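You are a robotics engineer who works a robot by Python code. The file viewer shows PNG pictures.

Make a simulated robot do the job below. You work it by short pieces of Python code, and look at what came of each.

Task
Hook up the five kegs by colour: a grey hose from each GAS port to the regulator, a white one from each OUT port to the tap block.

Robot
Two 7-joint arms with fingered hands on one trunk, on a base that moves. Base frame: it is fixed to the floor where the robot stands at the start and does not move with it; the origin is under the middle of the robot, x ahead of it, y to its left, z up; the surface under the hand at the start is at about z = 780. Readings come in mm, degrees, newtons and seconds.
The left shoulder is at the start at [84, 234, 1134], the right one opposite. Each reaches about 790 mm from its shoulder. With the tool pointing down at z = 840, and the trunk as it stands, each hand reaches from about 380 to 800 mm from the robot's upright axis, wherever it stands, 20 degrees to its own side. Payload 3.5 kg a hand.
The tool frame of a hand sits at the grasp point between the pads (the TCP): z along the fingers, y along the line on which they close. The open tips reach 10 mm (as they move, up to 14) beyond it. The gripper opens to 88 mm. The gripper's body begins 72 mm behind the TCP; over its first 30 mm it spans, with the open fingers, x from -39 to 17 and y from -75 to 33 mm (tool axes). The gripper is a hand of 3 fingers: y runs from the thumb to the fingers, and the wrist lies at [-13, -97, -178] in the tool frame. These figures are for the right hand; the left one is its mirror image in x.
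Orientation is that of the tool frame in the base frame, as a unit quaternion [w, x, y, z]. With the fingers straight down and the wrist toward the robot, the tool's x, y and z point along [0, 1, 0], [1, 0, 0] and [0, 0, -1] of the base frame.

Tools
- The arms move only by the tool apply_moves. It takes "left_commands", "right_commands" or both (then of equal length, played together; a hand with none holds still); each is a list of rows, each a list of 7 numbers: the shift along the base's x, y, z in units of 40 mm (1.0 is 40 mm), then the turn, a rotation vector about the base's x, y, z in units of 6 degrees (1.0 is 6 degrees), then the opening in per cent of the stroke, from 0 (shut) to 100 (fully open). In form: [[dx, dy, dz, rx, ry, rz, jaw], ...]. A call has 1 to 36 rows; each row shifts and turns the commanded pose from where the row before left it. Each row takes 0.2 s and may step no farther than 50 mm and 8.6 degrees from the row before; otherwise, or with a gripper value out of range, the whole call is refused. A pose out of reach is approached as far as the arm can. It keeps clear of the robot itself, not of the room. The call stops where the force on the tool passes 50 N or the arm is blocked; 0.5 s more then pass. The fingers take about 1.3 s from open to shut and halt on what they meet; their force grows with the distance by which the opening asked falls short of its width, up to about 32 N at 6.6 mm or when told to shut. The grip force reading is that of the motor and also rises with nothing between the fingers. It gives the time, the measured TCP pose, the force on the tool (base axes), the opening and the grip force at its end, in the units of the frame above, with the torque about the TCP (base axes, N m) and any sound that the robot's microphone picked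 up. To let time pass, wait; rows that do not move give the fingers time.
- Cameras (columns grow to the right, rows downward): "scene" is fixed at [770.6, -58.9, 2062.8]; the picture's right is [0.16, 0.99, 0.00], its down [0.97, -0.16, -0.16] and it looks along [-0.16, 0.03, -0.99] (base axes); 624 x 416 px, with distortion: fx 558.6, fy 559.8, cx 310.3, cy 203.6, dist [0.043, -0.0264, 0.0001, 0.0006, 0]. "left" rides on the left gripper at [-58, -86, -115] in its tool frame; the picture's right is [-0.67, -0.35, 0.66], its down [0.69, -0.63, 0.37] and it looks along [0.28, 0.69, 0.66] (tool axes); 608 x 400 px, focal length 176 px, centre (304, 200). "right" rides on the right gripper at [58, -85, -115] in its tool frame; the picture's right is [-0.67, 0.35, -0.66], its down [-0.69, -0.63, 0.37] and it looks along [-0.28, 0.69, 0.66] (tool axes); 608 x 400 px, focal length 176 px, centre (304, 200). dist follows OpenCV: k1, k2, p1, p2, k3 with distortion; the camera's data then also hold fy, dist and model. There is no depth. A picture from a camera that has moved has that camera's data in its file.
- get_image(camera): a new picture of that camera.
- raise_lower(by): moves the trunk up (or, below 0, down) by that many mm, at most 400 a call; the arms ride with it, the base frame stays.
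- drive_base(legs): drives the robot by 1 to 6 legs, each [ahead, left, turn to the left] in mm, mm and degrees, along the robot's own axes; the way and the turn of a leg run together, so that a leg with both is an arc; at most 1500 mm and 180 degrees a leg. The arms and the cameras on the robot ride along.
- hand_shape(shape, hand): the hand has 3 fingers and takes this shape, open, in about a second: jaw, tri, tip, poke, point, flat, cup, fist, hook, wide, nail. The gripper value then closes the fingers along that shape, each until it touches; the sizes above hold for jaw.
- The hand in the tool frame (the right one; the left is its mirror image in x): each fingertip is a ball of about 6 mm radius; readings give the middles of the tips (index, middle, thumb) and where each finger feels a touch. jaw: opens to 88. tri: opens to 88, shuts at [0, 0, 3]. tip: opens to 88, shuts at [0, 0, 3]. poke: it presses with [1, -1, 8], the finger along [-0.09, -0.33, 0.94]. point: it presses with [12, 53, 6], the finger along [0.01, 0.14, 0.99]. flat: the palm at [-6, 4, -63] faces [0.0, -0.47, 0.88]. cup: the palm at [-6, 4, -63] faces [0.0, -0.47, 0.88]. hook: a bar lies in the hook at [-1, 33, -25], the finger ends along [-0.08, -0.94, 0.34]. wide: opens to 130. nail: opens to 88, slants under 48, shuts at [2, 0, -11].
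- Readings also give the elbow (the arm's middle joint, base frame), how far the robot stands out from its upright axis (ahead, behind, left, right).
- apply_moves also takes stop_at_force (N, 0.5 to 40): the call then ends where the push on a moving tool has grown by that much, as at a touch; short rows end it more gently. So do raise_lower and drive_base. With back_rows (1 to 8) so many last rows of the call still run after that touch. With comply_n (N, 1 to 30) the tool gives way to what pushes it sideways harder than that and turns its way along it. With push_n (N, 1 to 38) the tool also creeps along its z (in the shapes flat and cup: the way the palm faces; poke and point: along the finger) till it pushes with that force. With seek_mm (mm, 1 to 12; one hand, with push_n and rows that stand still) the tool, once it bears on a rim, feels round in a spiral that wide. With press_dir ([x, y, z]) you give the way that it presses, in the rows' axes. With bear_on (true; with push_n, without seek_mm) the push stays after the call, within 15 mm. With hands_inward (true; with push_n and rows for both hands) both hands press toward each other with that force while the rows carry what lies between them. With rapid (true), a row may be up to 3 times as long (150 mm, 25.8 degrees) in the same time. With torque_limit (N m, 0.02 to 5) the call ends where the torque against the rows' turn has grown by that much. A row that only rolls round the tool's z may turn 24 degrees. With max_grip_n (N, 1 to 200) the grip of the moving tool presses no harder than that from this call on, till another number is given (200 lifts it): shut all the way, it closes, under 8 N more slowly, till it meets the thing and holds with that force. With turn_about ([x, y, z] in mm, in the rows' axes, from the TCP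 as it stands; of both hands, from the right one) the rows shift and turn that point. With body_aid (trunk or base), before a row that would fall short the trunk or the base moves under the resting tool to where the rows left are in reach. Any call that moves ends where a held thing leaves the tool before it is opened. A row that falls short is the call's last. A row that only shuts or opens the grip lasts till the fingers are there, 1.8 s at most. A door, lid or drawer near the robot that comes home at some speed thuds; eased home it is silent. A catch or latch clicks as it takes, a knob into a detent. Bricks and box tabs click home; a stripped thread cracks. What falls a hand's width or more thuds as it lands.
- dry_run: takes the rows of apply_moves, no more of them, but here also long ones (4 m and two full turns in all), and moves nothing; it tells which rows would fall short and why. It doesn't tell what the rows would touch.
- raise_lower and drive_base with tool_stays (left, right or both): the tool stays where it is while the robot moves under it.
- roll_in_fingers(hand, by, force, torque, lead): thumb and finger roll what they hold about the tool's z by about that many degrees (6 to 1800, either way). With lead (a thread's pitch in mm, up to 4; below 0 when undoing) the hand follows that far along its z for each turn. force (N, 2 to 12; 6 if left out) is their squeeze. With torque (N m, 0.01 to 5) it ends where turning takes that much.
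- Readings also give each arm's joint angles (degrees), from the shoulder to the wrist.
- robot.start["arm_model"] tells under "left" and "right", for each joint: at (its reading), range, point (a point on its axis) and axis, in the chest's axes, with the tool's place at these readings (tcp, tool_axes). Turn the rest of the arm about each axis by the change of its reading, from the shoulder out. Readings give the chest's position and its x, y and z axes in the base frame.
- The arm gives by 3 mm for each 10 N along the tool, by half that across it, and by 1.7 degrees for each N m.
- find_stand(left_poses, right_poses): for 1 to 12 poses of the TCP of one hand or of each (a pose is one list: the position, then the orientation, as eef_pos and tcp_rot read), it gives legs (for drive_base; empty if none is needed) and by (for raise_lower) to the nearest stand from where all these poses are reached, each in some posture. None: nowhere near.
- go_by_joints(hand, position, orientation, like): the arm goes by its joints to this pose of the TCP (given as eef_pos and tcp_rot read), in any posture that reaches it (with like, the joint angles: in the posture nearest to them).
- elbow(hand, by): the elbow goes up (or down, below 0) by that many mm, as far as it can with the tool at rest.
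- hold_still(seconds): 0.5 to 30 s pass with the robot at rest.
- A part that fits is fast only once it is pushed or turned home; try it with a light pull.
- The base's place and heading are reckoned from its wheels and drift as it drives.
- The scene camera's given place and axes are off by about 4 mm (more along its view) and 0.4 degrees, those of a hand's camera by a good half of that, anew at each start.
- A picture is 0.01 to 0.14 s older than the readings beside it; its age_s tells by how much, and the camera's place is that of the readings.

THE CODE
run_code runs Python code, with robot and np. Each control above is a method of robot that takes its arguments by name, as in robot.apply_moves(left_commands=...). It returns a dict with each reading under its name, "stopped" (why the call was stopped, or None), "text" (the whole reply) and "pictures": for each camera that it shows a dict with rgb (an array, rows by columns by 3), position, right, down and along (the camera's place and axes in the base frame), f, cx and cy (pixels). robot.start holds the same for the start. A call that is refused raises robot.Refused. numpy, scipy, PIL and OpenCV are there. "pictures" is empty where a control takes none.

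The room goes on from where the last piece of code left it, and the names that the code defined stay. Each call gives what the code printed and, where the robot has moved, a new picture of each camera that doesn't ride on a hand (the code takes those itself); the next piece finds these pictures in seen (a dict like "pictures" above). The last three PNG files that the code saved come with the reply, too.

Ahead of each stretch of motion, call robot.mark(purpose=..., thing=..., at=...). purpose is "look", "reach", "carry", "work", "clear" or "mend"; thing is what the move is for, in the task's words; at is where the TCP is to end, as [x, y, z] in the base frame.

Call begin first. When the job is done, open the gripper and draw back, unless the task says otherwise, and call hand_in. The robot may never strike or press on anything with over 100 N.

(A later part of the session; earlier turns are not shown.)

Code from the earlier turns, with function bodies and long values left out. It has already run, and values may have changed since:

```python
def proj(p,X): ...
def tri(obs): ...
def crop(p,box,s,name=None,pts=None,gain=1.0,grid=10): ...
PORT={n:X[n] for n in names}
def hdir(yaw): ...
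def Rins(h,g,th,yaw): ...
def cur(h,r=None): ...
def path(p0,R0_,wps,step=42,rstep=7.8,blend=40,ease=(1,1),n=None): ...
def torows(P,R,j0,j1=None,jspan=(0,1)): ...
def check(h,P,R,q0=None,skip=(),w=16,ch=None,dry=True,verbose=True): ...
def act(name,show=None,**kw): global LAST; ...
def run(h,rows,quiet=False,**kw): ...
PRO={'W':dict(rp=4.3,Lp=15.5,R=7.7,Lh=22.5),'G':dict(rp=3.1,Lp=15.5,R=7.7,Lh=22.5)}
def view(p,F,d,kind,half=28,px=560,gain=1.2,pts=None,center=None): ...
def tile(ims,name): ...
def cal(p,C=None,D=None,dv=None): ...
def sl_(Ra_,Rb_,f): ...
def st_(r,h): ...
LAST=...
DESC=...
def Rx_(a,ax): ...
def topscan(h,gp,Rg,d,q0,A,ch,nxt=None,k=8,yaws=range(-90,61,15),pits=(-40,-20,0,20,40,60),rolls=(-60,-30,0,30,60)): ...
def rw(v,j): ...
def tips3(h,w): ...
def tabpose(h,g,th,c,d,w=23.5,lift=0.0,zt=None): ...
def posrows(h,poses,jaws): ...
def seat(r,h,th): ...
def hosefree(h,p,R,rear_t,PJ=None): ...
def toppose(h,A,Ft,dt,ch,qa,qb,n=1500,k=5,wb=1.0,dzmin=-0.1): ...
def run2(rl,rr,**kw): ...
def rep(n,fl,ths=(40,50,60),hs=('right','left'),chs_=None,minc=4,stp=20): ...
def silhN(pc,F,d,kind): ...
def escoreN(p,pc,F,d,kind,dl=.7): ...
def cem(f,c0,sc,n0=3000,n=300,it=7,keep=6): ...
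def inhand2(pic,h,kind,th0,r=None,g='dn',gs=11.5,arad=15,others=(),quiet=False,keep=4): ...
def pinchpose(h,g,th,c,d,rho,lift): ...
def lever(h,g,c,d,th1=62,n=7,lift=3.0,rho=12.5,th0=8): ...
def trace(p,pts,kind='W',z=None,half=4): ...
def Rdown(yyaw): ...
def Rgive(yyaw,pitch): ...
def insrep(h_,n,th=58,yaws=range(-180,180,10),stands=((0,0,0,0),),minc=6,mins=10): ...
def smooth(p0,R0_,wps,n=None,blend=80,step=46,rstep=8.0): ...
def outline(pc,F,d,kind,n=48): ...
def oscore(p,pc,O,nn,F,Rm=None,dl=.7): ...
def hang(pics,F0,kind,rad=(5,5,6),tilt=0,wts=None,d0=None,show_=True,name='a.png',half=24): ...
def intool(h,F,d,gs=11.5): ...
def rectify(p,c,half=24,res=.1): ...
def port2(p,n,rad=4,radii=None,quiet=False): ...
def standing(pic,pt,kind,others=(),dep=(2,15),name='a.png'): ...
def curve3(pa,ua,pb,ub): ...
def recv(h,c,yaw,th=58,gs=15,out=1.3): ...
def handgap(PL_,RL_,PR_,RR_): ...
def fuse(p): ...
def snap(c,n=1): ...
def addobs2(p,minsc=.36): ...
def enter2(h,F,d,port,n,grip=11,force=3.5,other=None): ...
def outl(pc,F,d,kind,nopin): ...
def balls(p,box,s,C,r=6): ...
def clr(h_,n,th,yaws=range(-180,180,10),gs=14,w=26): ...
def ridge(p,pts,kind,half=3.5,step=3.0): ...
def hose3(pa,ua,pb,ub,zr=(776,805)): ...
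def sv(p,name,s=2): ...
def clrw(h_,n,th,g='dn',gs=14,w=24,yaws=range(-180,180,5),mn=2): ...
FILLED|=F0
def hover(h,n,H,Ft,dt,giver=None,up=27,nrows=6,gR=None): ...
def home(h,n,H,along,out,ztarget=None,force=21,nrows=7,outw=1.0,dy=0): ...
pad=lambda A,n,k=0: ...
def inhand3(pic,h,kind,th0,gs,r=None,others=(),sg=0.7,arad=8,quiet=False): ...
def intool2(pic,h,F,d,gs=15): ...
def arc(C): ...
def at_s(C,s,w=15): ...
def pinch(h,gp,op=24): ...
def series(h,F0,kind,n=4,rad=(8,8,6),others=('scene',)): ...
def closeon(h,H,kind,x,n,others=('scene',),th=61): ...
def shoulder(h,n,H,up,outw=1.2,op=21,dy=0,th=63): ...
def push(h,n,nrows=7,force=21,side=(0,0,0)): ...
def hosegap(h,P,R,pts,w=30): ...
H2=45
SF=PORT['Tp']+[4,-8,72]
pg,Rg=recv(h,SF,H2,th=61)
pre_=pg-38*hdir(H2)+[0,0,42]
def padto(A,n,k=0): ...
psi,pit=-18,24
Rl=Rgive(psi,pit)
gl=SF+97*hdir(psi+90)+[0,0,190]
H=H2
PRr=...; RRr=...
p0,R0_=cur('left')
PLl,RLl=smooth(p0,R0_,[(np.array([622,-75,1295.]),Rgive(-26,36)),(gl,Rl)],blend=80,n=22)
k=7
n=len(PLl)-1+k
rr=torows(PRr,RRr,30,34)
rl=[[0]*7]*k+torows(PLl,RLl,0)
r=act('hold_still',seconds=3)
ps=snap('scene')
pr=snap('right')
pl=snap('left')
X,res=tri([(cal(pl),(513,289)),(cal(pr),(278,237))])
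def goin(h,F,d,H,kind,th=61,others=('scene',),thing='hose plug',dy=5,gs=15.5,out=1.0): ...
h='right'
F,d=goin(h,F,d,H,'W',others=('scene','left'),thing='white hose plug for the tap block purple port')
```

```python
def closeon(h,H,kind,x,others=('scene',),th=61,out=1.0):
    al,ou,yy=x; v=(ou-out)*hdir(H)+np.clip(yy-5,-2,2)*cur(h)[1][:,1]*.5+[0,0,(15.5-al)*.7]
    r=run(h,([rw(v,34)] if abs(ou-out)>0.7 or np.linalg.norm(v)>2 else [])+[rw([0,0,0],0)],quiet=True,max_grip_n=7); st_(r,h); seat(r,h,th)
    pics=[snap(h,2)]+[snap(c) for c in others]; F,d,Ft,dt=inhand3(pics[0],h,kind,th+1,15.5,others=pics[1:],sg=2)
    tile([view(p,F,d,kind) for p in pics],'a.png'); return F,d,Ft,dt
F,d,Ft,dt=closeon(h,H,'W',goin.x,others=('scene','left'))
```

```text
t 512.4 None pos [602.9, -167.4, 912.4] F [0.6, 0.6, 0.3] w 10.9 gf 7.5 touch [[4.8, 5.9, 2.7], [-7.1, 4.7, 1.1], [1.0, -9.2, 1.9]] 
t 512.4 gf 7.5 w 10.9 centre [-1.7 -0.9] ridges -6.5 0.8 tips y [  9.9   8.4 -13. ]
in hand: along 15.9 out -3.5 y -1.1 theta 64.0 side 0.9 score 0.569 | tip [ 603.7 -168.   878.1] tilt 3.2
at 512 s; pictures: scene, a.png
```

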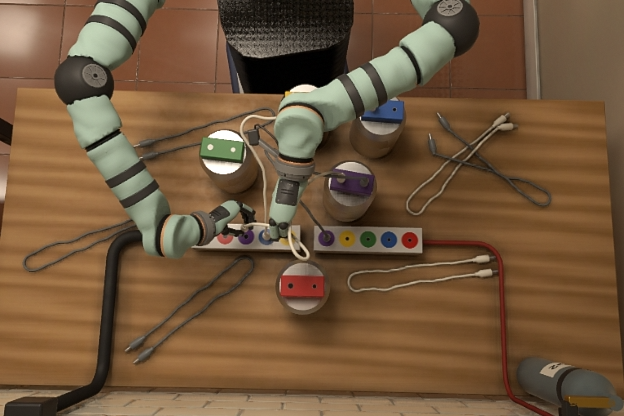

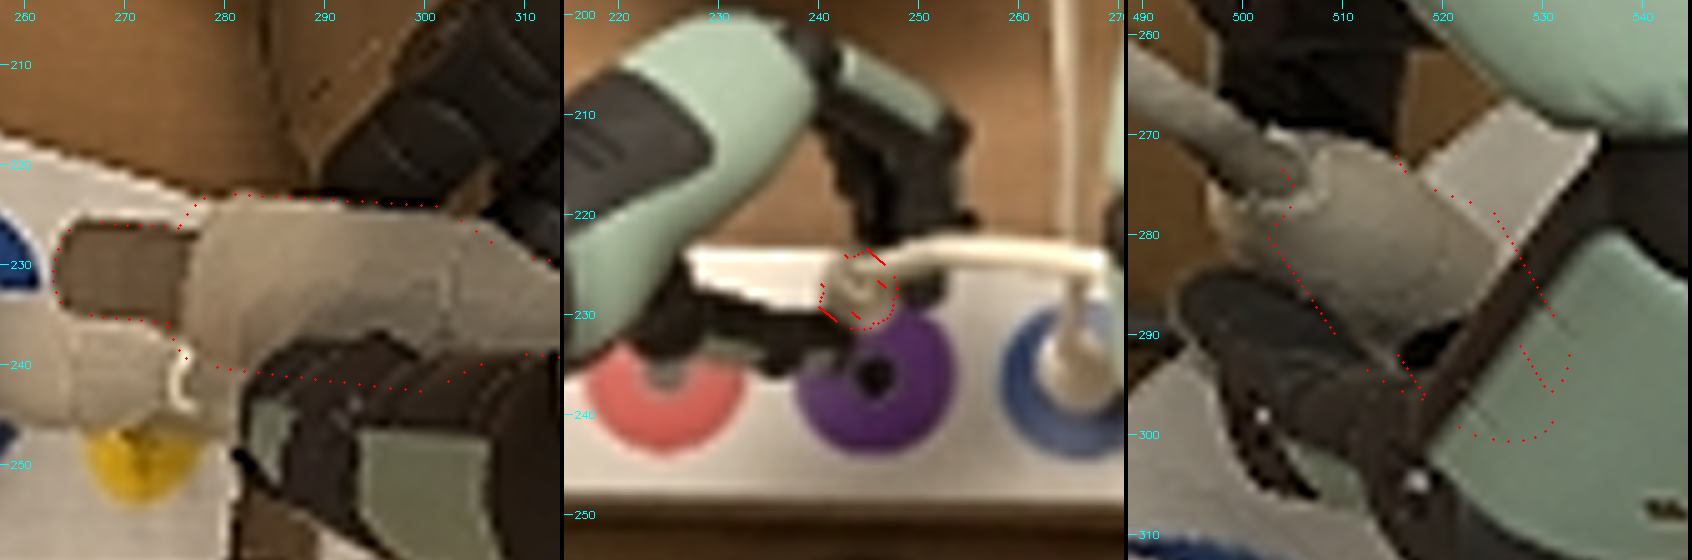

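```python
pr=snap('right',3); pl=snap('left',3); ps=snap('scene',3)
F3,d3=hang([pr,pl,ps],F,'W',rad=(4,4,3),tilt=6,wts=[1,1,.6]); intool2(pr,h,F3,d3,15); print(pr['tp'].round(1))
r=act('hold_still',seconds=0.5); st_(r,h); seat(r,h,61); print(r['right_fingertips'])
T=np.array(r['right_fingertips'])@pr['tR'].T+pr['tp']
tile([crop(pr,(265,210,325,260),10,pts=proj(cal(pr),T),gain=1.8),crop(pl,(485,260,545,310),10,pts=proj(cal(pl),T),gain=1.8)],'b.png')
```

```text
front [ 603.2 -170.3  895.9] d [-0.01, -0.1, -0.99] scores [0.35, 0.2, 0.35]
plug in tool: along 14.1 out -2.7 y -0.7 theta 56.5
[ 603.6 -167.4  912.3]
t 512.9 None pos [602.9, -167.4, 912.4] F [-0.3, 0.0, 0.3] w 9.4 gf 6.8 touch [[4.1, 6.5, 2.5], [-6.6, 3.5, 2.5], [-0.1, -8.6, 2.3]] 
t 512.9 gf 6.8 w 9.4 centre [-1.1 -0.6] ridges -5.6 1.1 tips y [  9.9   8.1 -11.9]
[[4.9, 9.9, 2.7], [-8.8, 8.1, 3.3], [0.0, -11.9, 1.8]]
at 513 s; pictures: scene, a.png, b.png
```

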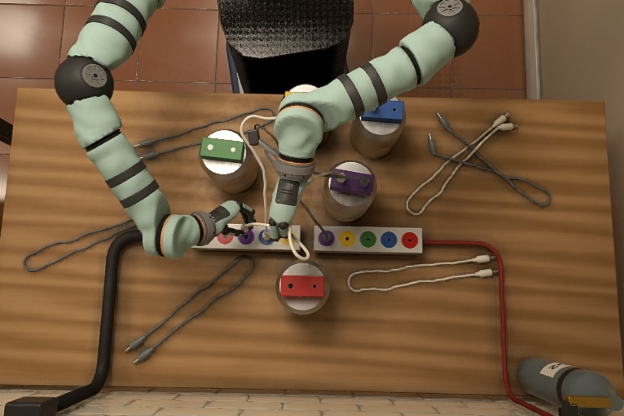

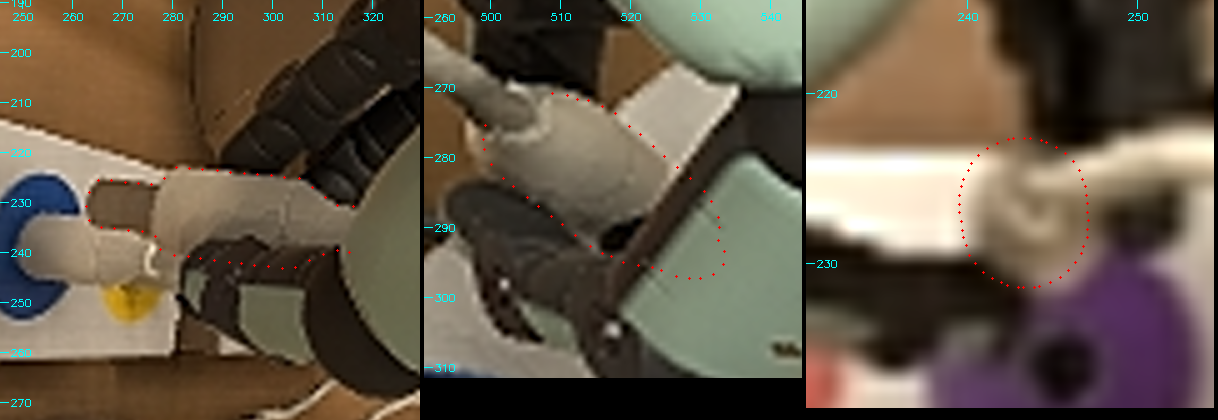

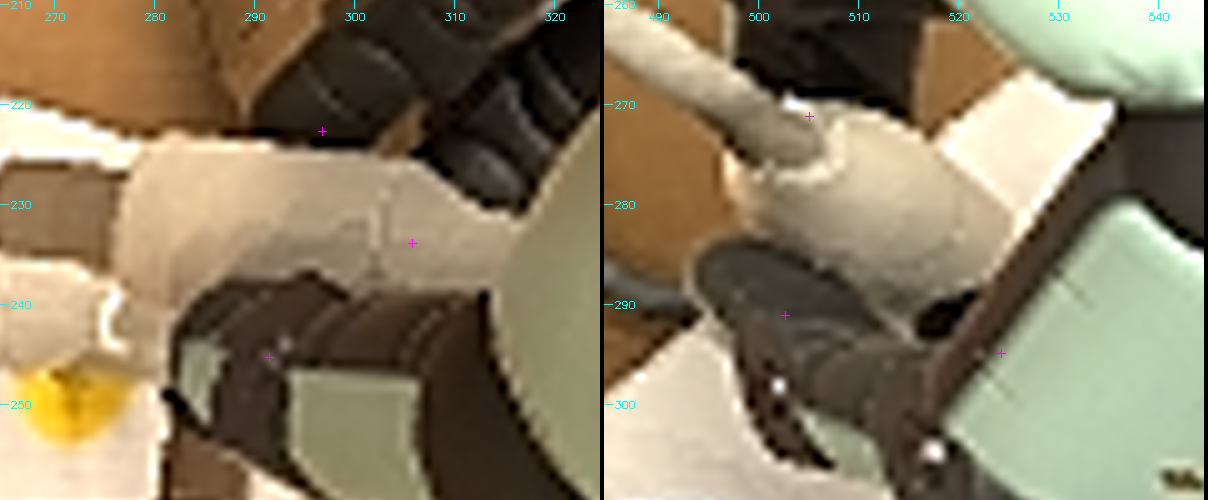

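```python
F,d,Ft,dt=inhand3(pr,h,'W',62,15.5,sg=2)
tip=F+15.5*d; gv=np.r_[(PORT['Tp']-tip)[:2]+4*hdir(H)[:2],PORT['Tp'][2]-tip[2]-2]; print(gv)
r=hover(h,'Tp',H,Ft,dt,giver=gv,nrows=7,up=25); seat(r,h,63)
pr=snap('right',3); F,d,Ft,dt=inhand3(pr,h,'W',63,inhand3.x[0]); port=port2(pr,'Tp'); print((F+15.5*d-port).round(1))
tile([view(pr,F,d,'W',pts=port[None],half=36)],'a.png')
```

```text
in hand: along 15.4 out -1.6 y -0.4 theta 57.6 side -2.1 score 0.331 | tip [ 603.2 -169.8  878.9] tilt 3.9
[ 12.3  -1.8 -50.6]
t 514.8 None pos [613.0, -173.8, 875.0] F [0.4, -0.1, -0.7] w 9.3 gf 6.7 touch [[4.1, 6.2, 2.5], [-6.0, 4.1, 2.5], [0.8, -8.0, 2.3]] 
t 514.8 gf 6.7 w 9.3 centre [-1.  -0.6] ridges -5.8 1.2 tips y [  9.9   7.7 -11.9]
in hand: along 15.5 out -1.5 y -0.3 theta 62.2 side -0.7 score 0.342 | tip [ 615.3 -172.1  840.9] tilt 4.6
port Tp off [-0.7 -2.6] radii [ 5.  17.7] score 0.46
[ 3.4  5.  10.6]
at 515 s; pictures: scene, a.png
```

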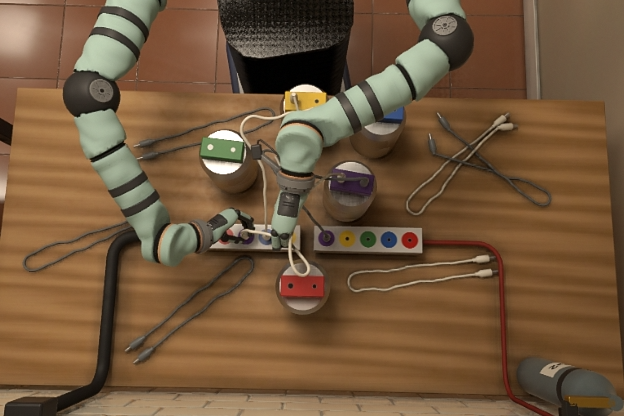

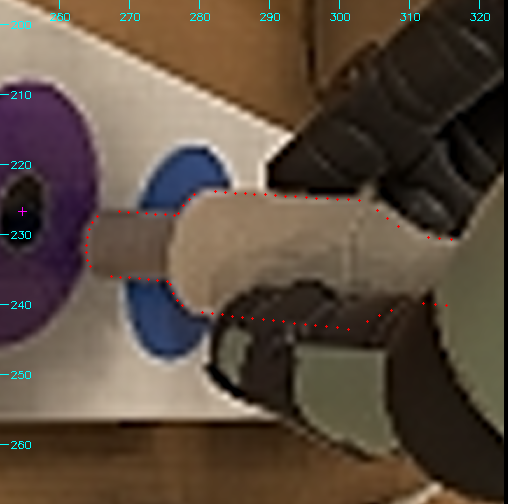

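```python
def lower(pic,port,dz=-1.2):
    c=np.array(cal(pic)['position']); v=port-c; return port+v*dz/v[2]
port=lower(pr,port); print(port.round(1))
z0,dep=enter2(h,F,d,port,'Tp',grip=7.5); seat(LAST,h,63)
pr=snap('right',2); crop(pr,(245,205,335,275),10,'a.png',gain=2.0,grid=5)
```

```text
[ 612.1 -175.5  829.1]
aligned, off [ 1.3  0.  -0.9]
t 517.2 stopped in row 4 (right hand): the force on the tool changed by as much as was asked; the commanded pose now lies on the row's line, as far along as the tool got pos [612.0, -175.5, 861.2] F [-0.8, -0.4, -0.1] w 10.3 gf 7.2 touch [[5.0, 6.7, 2.1], [-6.9, 4.1, 1.8], [0.1, -7.6, 1.8]] 
depth 2.2
t 517.2 gf 7.2 w 10.3 centre [-0.9 -0.2] ridges -5.9 1.3 tips y [  9.9   8.  -11.9]
at 517 s; pictures: scene, a.png
```

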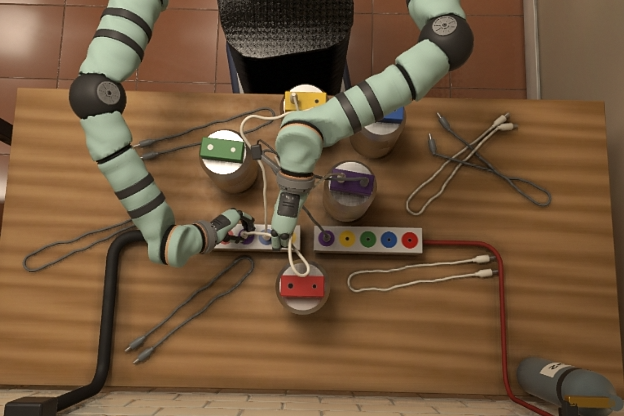

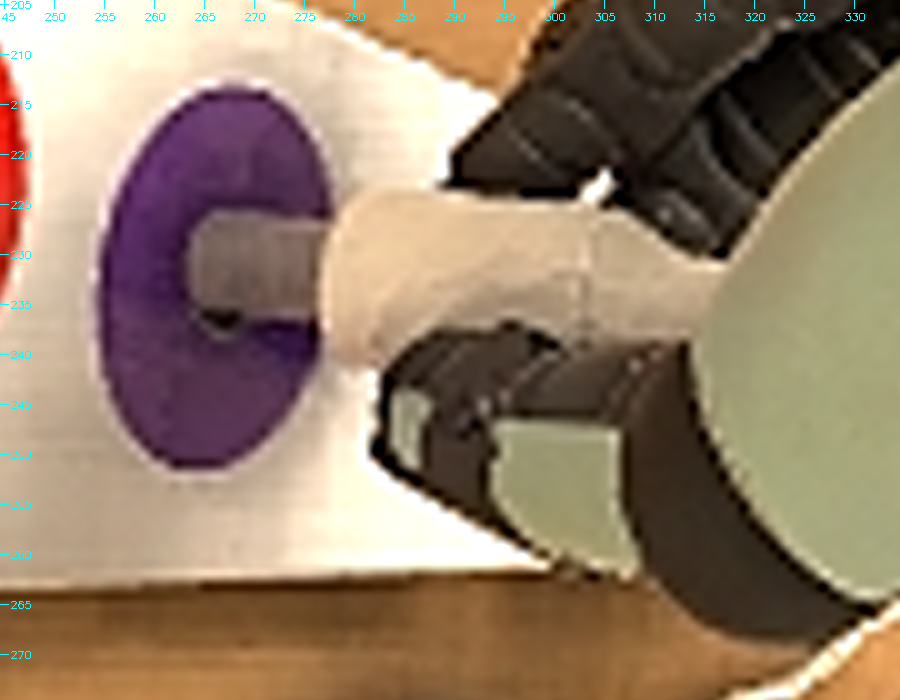

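```python
def retry(h,H,a,b,z0,th=63,lift=1.5,force=4):
    v=a*hdir(H)+b*cur(h)[1][:,1]; v[2]=0
    r=run(h,[rw([0,0,lift],0),rw(v,0)]+[rw([0,0,-2.5],0)]*5,quiet=True,stop_at_force=force); st_(r,h); dep=z0-r[h+'_eef_pos'][2]; print('depth %.1f'%dep); seat(r,h,th)
    p=snap(h,2); crop(p,(245,205,335,275) if h=='right' else (273,205,363,275),10,'a.png',gain=2.0,grid=5); return dep,p
dep,pr=retry(h,H,2.1,0,z0)
```

```text
t 518.8 stopped in row 6 (right hand): the force on the tool changed by as much as was asked; the commanded pose now lies on the row's line, as far along as the tool got pos [613.6, -172.8, 860.3] F [-0.1, 0.2, 0.8] w 10.8 gf 7.6 touch [[4.4, 7.3, 2.4], [-6.8, 3.2, 2.1], [-0.1, -8.4, 2.1]] 
depth 3.1
t 518.8 gf 7.6 w 10.8 centre [-0.7 -0.4] ridges -5.9 1.3 tips y [  9.9   8.  -11.9]
at 519 s; pictures: scene, a.png
```

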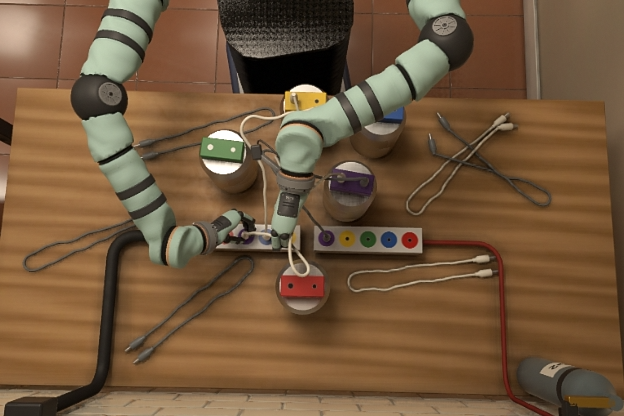

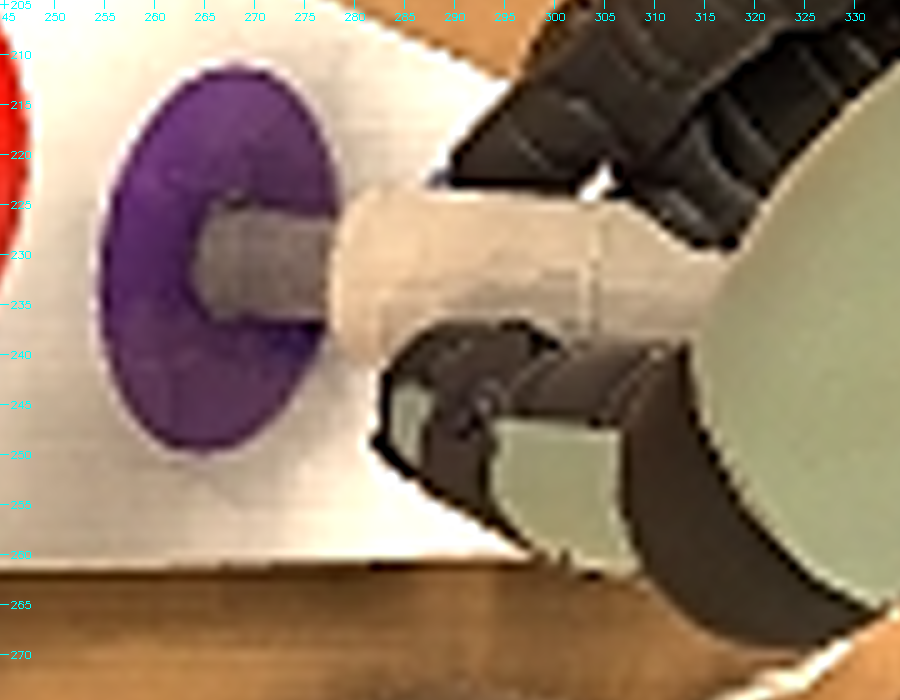

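```python
pr=snap('right',6); pc=cal(pr); c=port2(pr,'Tp',radii=[17.8]); 
a=np.arange(24)*np.pi/12; u=np.c_[np.cos(a),np.sin(a),0*a]
crop(pr,(252,212,292,250),22,'a.png',gain=2.0,grid=5,pts=proj(pc,np.r_[c+5.0*u,c+17.8*u])); print(proj(pc,np.array([c,c+[0,0,3],c+3*hdir(H),c+3*hdir(H+90)])).round(1), PRO)
```

```text
port Tp off [-0.  -2.4] radii [17.6] score 0.51
[[267.6 230.2]
 [270.2 230.4]
 [268.9 232.3]
 [269.1 227.7]] {'W': {'rp': 4.3, 'Lp': 15.5, 'R': 7.7, 'Lh': 22.5}, 'G': {'rp': 3.1, 'Lp': 15.5, 'R': 7.7, 'Lh': 22.5}}
at 519 s; pictures: a.png
```

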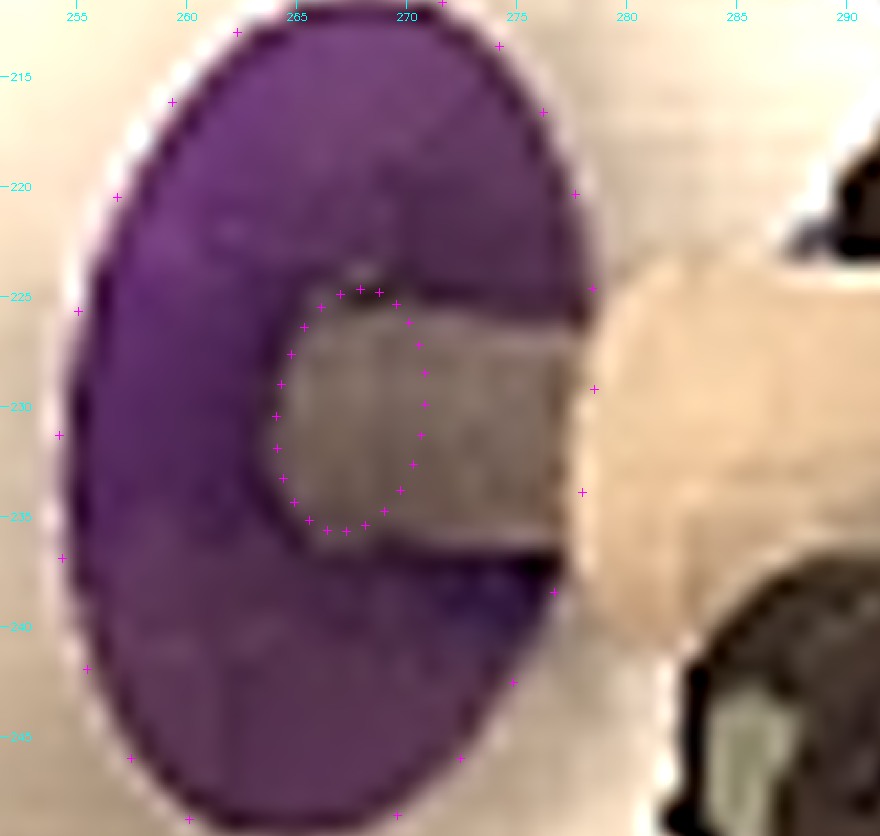

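```python
dep,pr=retry(h,H,1.0,1.25,z0)
```

```text
t 520.4 stopped in row 5 (right hand): the force on the tool changed by as much as was asked; the commanded pose now lies on the row's line, as far along as the tool got pos [612.4, -171.1, 859.3] F [0.9, 0.4, 0.1] w 10.9 gf 7.6 touch [[5.0, 7.0, 2.9], [-6.7, 4.7, 1.6], [1.2, -8.1, 2.1]] 
depth 4.1
t 520.4 gf 7.6 w 10.9 centre [-1.  -0.3] ridges -5.9 1.3 tips y [  9.9   8.  -11.9]
at 520 s; pictures: scene, a.png
```

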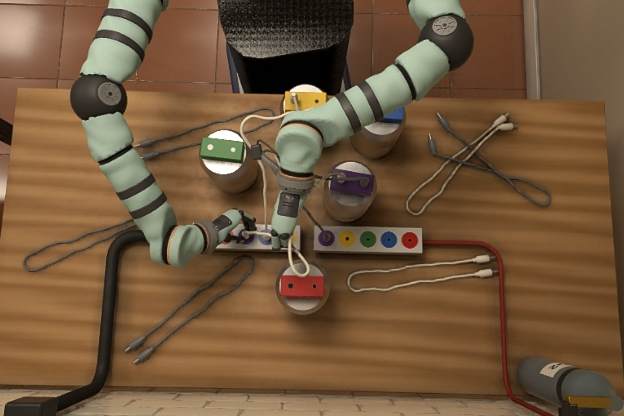

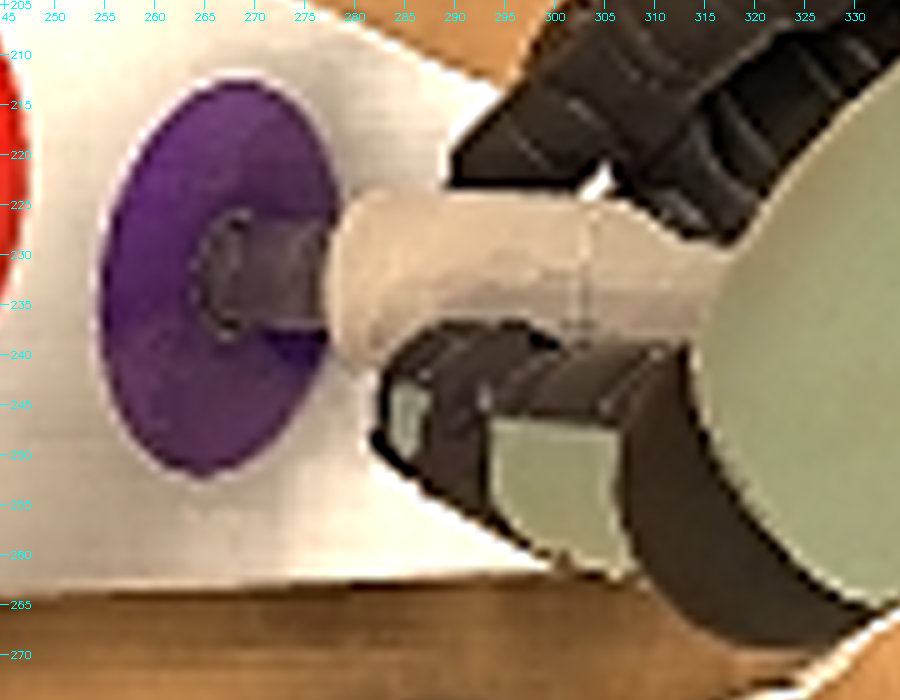

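```python
r=run(h,[rw([0,0,-2],0)]*4,quiet=True,stop_at_force=4.5); st_(r,h); dep=z0-r[h+'_eef_pos'][2]; print('depth %.1f'%dep); seat(r,h,63)
pr=snap('right',2); crop(pr,(245,205,335,275),10,'a.png',gain=2.0,grid=5)
```

```text
t 521.8 stopped in row 4 (right hand): the force on the tool changed by as much as was asked; the commanded pose now lies on the row's line, as far along as the tool got pos [613.3, -172.6, 856.8] F [0.3, 0.6, 2.5] w 10.8 gf 7.3 touch [[5.2, 7.4, 2.7], [-6.1, 4.2, 1.6], [0.5, -7.8, 1.6]] 
depth 6.6
t 521.8 gf 7.3 w 10.8 centre [ 0.2 -0.3] ridges -6.1 1.3 tips y [  9.9   6.2 -11.9]
at 522 s; pictures: scene, a.png
```

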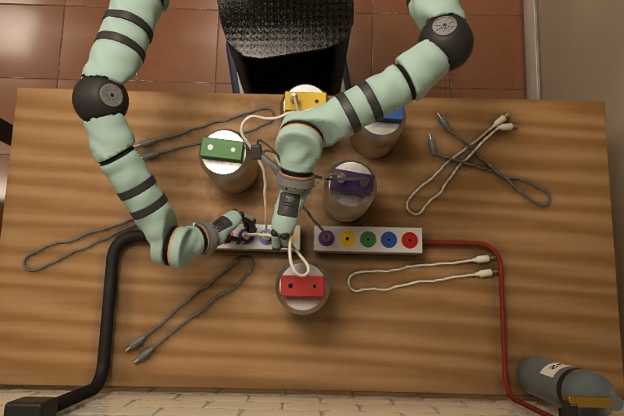

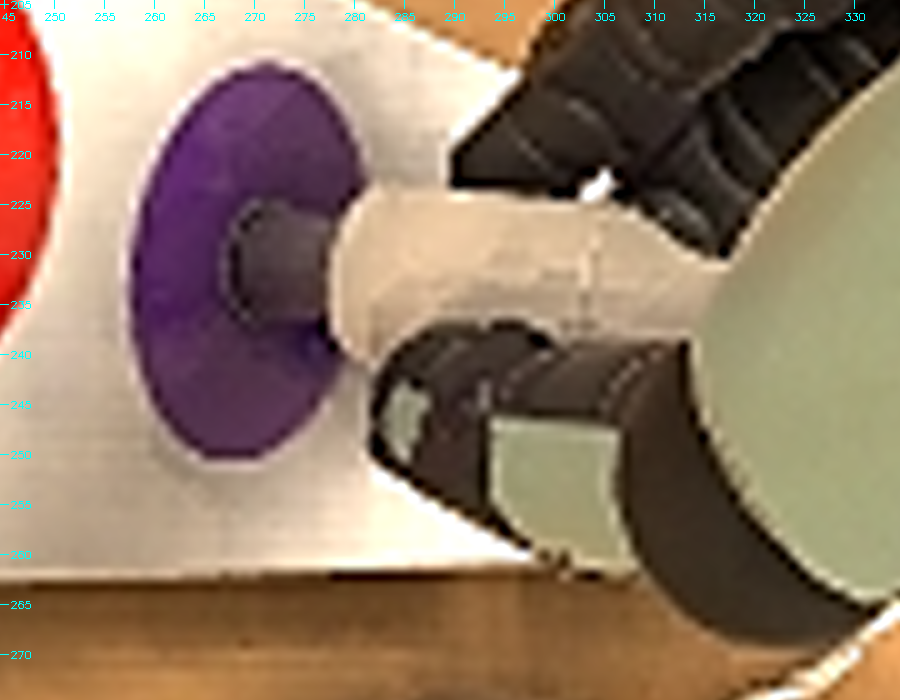

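```python
def shoulder(h,n,H,up,outw=1.2,op=21,dy=0,th=63):
    p0,R0_=cur(h); v=np.array([0,0,up])+outw*hdir(H)+dy*R0_[:,1]
    robot.mark(purpose='work',thing='push the plug home into '+DESC[n],at=[float(x) for x in p0+v-[0,0,11]])
    r=run(h,[rw([0,0,0],op),rw(v/2,op),rw(v/2,op),rw([0,0,0],0)],quiet=True,max_grip_n=18)
    if r[h+'_grip_force']<11: r=act('hold_still',seconds=0.5)
    st_(r,h); s_=seat(r,h,th); print('TCP over port %.1f'%(r[h+'_eef_pos'][2]-PORT[n][2]))
    T=np.array(r[h+'_fingertips']); return bool(s_ is not None and T[0,1]-T[2,1]>17 and T[1,1]-T[2,1]>14 and -5.6<s_[0]<1.0)
ok=shoulder(h,'Tp',H,10,outw=-2.0,th=62); print(ok)
pr=snap('right',2); crop(pr,(245,205,335,275),10,'b.png',gain=2.0,grid=5)
if ok: r=push(h,'Tp',7)
pr=snap('right',2); crop(pr,(245,205,335,275),10,'a.png',gain=2.0,grid=5)
```

```text
t 524.9 None pos [610.6, -172.7, 864.8] F [-0.3, -1.3, 0.7] w 8.3 gf 13.2 touch [[1.9, 0.6, 5.9], [-8.9, 6.2, 4.2], [-1.8, -6.0, 5.8]] 
t 524.9 gf 13.2 w 8.3 centre [-8.2 -1. ] ridges -3.7 3.2 tips y [ 1.5  9.4 -8.1]
TCP over port 34.5
False
at 525 s; pictures: scene, b.png, a.png
```

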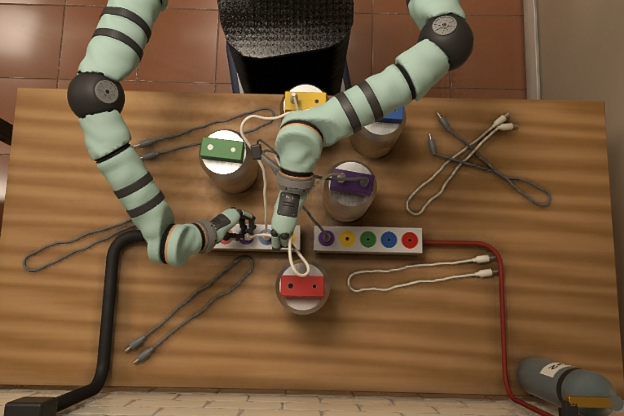

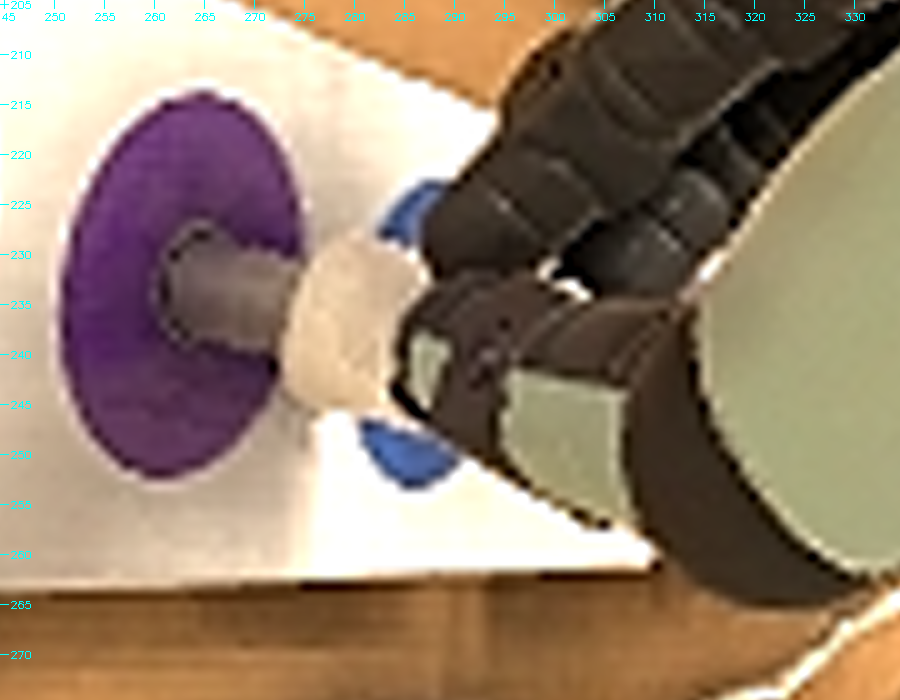

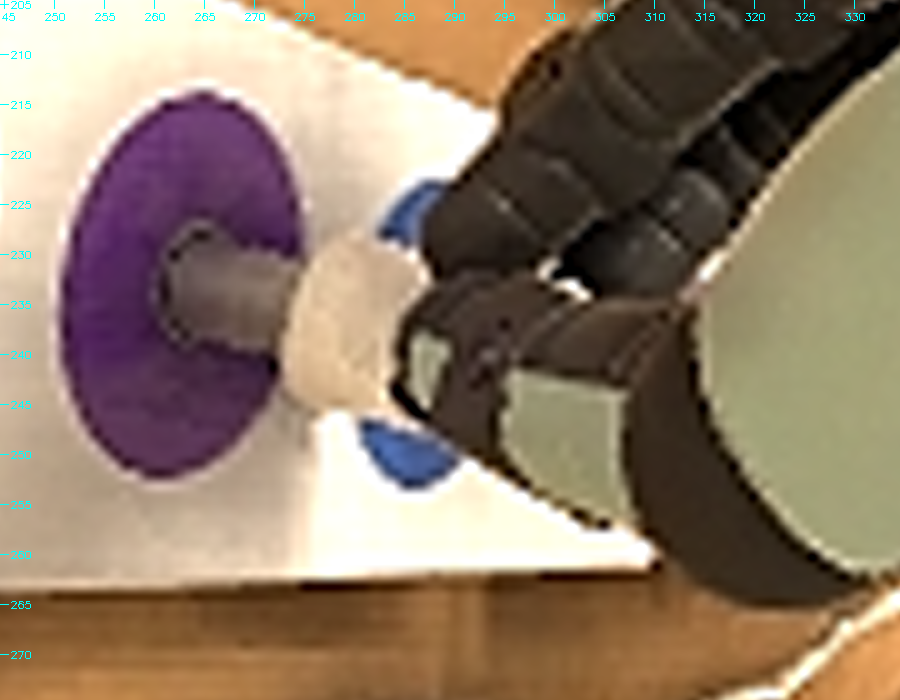

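```python
robot.mark(purpose='mend',thing='leaning plug at the tap block purple port',at=[float(v) for v in cur(h)[0]])
v=-7*hdir(H)+[0,0,-4]
r=run2([rw(v/3,0)]*3+[rw([0,0,0],0)],[rw([0,0,0],30)]*4); st_(r,'right'); st_(r,'left')
pr=snap('right',3); pl=snap('left',2); ps=snap('scene',2); port=port2(pr,'Tp',radii=[17.8])
F,d=hang([pr,pl,ps],PORT['Tp']+[1,1,13],'W',rad=(4,4,3),tilt=8,wts=[1,.8,.6]); print('tip-port',(F+15.5*d-PORT['Tp']).round(1)); intool2(pr,h,F,d,25); crop(pr,(245,205,335,275),10,'b.png',gain=2.0,grid=5)
```

```text
t 526.1 None pos [610.9, -172.2, 864.6] F [0.6, -0.6, -0.4] w 24.3 gf 0.0 touch None 
t 526.1 None pos [653.3, -97.1, 1037.3] F [0.0, 0.0, -1.0] w 0.0 gf 12.3 touch None 
port Tp off [-0.4 -0.9] radii [17.7] score 0.48
front [ 612.5 -174.3  844.7] d [0.07, -0.04, -1.0] scores [0.28, 0.37, 0.44]
tip-port [ 1.  -0.5 -1. ]
plug in tool: along 18.4 out -1.3 y 0.0 theta 63.1
at 526 s; pictures: scene, a.png, b.png
```

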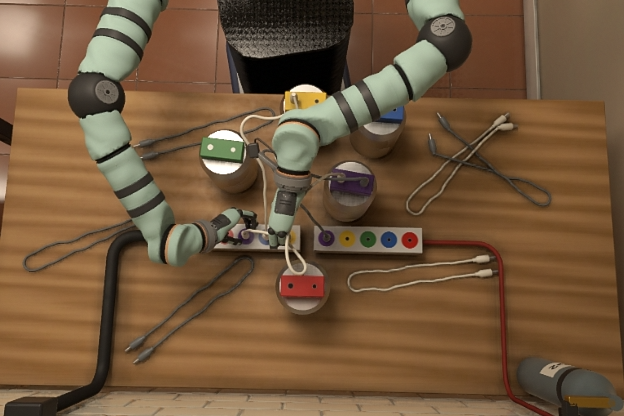

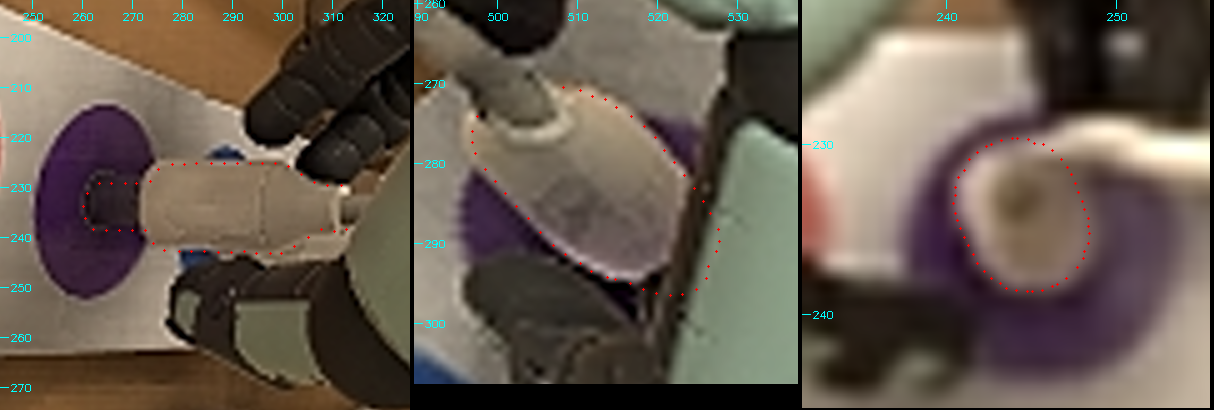

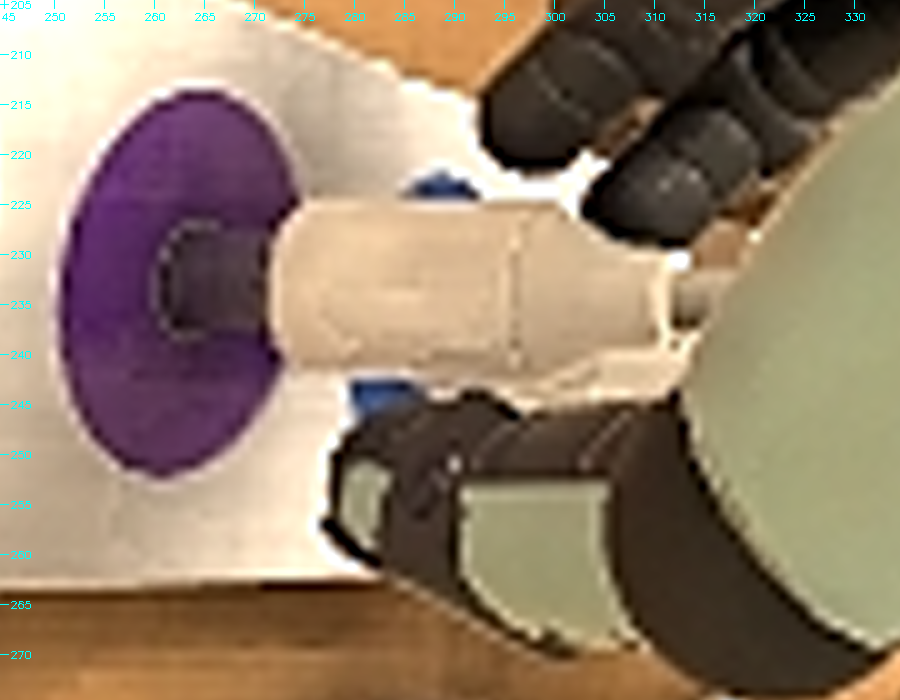

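```python
robot.mark(purpose='work',thing='push the plug home into '+DESC['Tp'],at=[611,-172,856])
r=run(h,[rw([0,0,5.5],30),rw([0,0,0],0)],quiet=True,max_grip_n=18); r=act('hold_still',seconds=0.5); st_(r,h); s_=seat(r,h,62); T=np.array(r[h+'_fingertips'])
ok=bool(s_ is not None and T[0,1]-T[2,1]>17 and T[1,1]-T[2,1]>14 and -5.6<s_[0]<1.0); print(ok)
pr=snap('right',2); crop(pr,(245,205,335,275),10,'b.png',gain=2.0,grid=5)
if ok: 
    r=push(h,'Tp',9); pr=snap('right',2); crop(pr,(245,205,335,275),10,'a.png',gain=2.0,grid=5)
```

```text
t 528.0 None pos [610.3, -174.8, 871.2] F [-0.3, -0.6, 0.0] w 7.4 gf 12.8 touch [[2.9, 6.6, 3.7], [-6.2, 4.5, 2.4], [0.3, -6.5, 3.9]] 
t 528.0 gf 12.8 w 7.4 centre [0.1 0.1] ridges -6.2 1.1 tips y [ 10.1   5.8 -10.1]
True
t 530.4 stopped in row 9 (right hand): the force on the tool changed by as much as was asked; the commanded pose now lies on the row's line, as far along as the tool got pos [611.3, -173.4, 863.2] F [-1.9, -2.4, 5.1] w 6.8 gf 18.0 touch [[2.7, 7.1, 4.6], [-7.1, 3.5, 2.3], [-0.4, -7.7, 3.1]] 
went 8.0 TCP over port 32.9
at 530 s; pictures: scene, b.png, a.png
```

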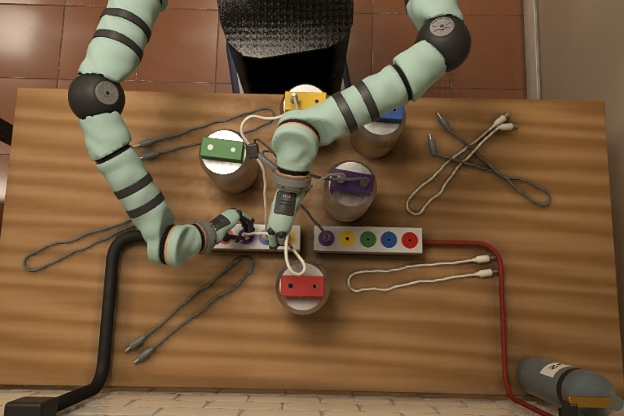

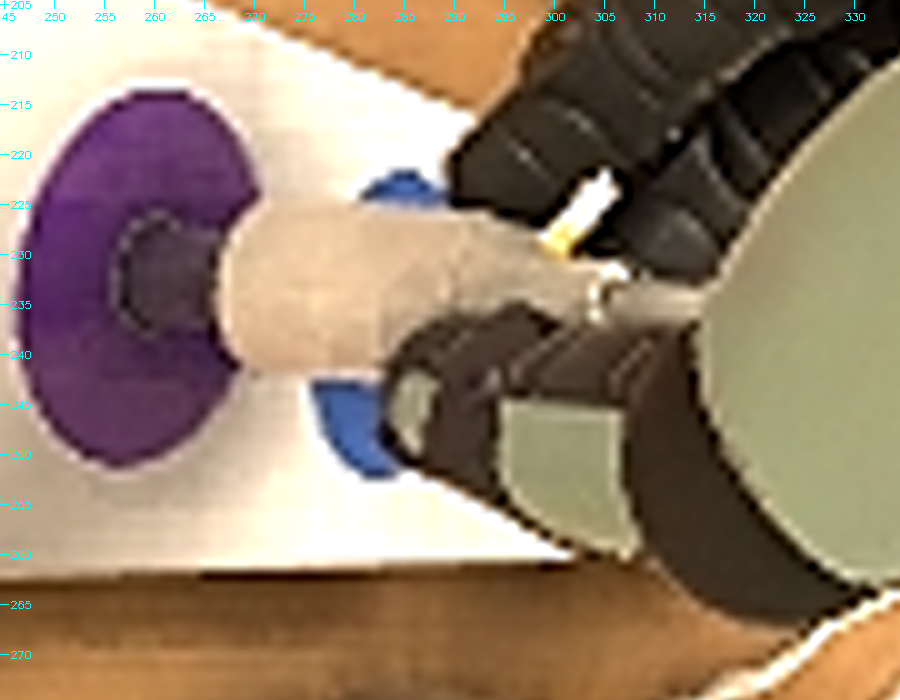

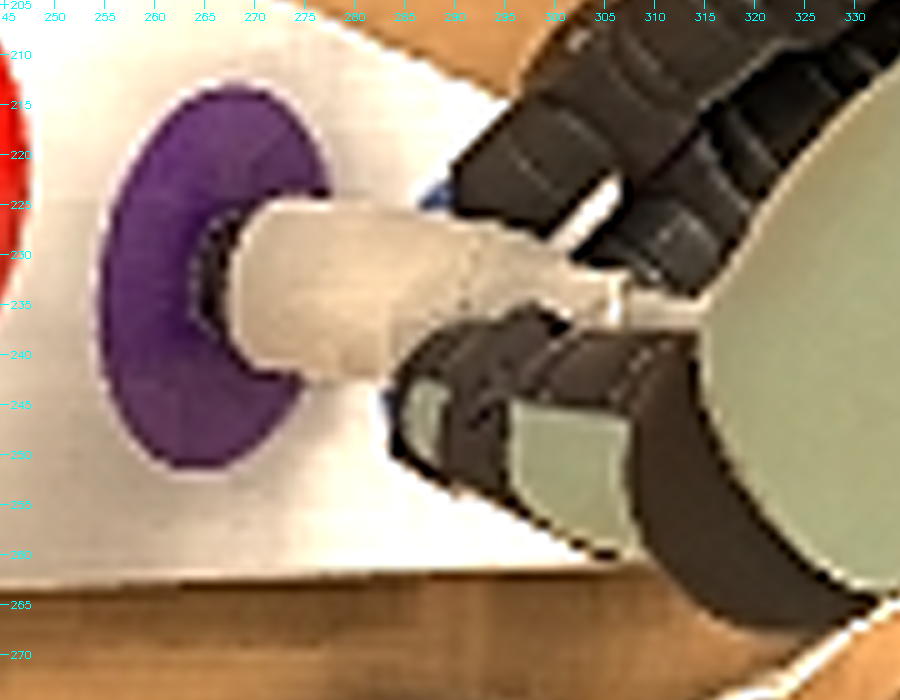

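```python
r=push(h,'Tp',6,force=21,side=-1.2*hdir(H)); pr=snap('right',2); crop(pr,(245,205,335,275),10,'a.png',gain=2.0,grid=5)
```

```text
t 531.9 None pos [609.6, -175.2, 855.5] F [1.3, -3.5, 21.6] w 6.9 gf 18.0 touch [[2.0, 5.5, 4.6], [-6.5, 4.4, 2.5], [-2.3, -8.3, 1.4]] snap
went 7.7 TCP over port 25.2
at 532 s; pictures: scene, a.png
```

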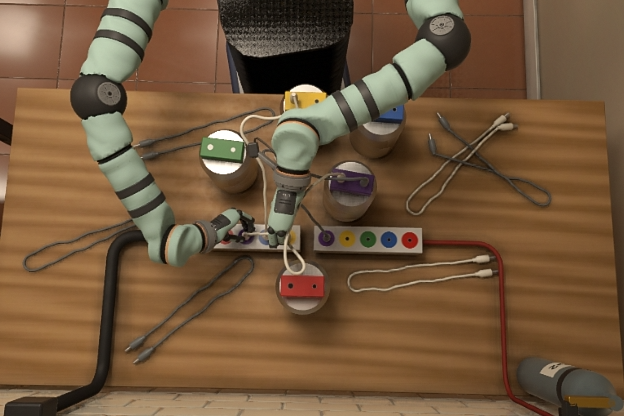

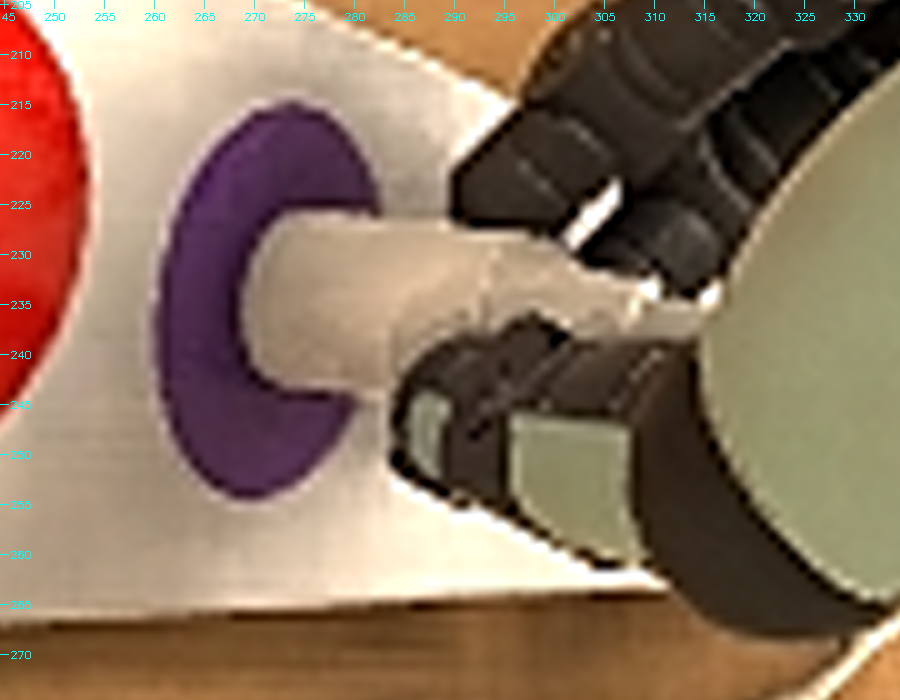

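```python
FILLED.add('Tp')
def release(h,H,n,wait_,Rw,via=None,glift=(-15,10,95),desc='hose'):
    g='left' if h=='right' else 'right'
    robot.mark(purpose='clear',thing=desc,at=[float(v) for v in wait_])
    r=run(h,[rw([0,0,max(2,LAST[h+'_force'][2]*.3)],30),rw([0,0,0],30),rw([0,0,0],30)],quiet=True); st_(r,h)
    p0,R0_=cur(h); P,R=path(p0,R0_,[(p0-20*hdir(H)+[0,0,32],R0_)]+([(np.array(via,float),R0_)] if via is not None else [])+[(np.array(wait_,float),Rw)],step=32,blend=25); check(h,P,R,w=26,skip=(n,))
    rv=torows(P,R,30,34); pg0,Rg0=cur(g); Pg,Rg_=path(pg0,Rg0,[(pg0+glift,Rg0)],n=5)
    rg=[[0]*7]*1+[rw([0,0,0],100)]*6+torows(Pg,Rg_,100)
    r=run2(*((rg,rv) if h=='right' else (rv,rg))); st_(r,'left'); st_(r,'right'); return r
r=release('right',45,'Tp',[585,-255,1060],Rins('right','dn',61,35),via=[580,-215,960],desc='white hose of the purple keg')
pl=snap('left'); pr=snap('right'); sv(pl,'a.png'); sv(pr,'b.png')
```

```text
t 532.9 None pos [608.7, -174.5, 851.3] F [-0.2, 0.4, 0.5] w 22.7 gf 0.2 touch None 
rows 9 hand clear (24.3, 'tap', [2.0, -25.0, -16.0]) at 0 | sim err 0 margin 23 arm clear 106@0 minJ6 79 end [ 131.   71. -124.   70.  -37.   93.   22.] elbow [ 295. -416. 1240.]
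  dry: every row is in reach
t 535.7 None pos [637.3, -86.5, 1132.5] F [0.3, -0.2, 1.0] w 84.1 gf 0.1 touch None 
t 535.7 None pos [587.5, -255.0, 1059.6] F [-0.6, 0.0, 0.4] w 30.4 gf 0.1 touch None
at 536 s; pictures: scene, a.png, b.png
```

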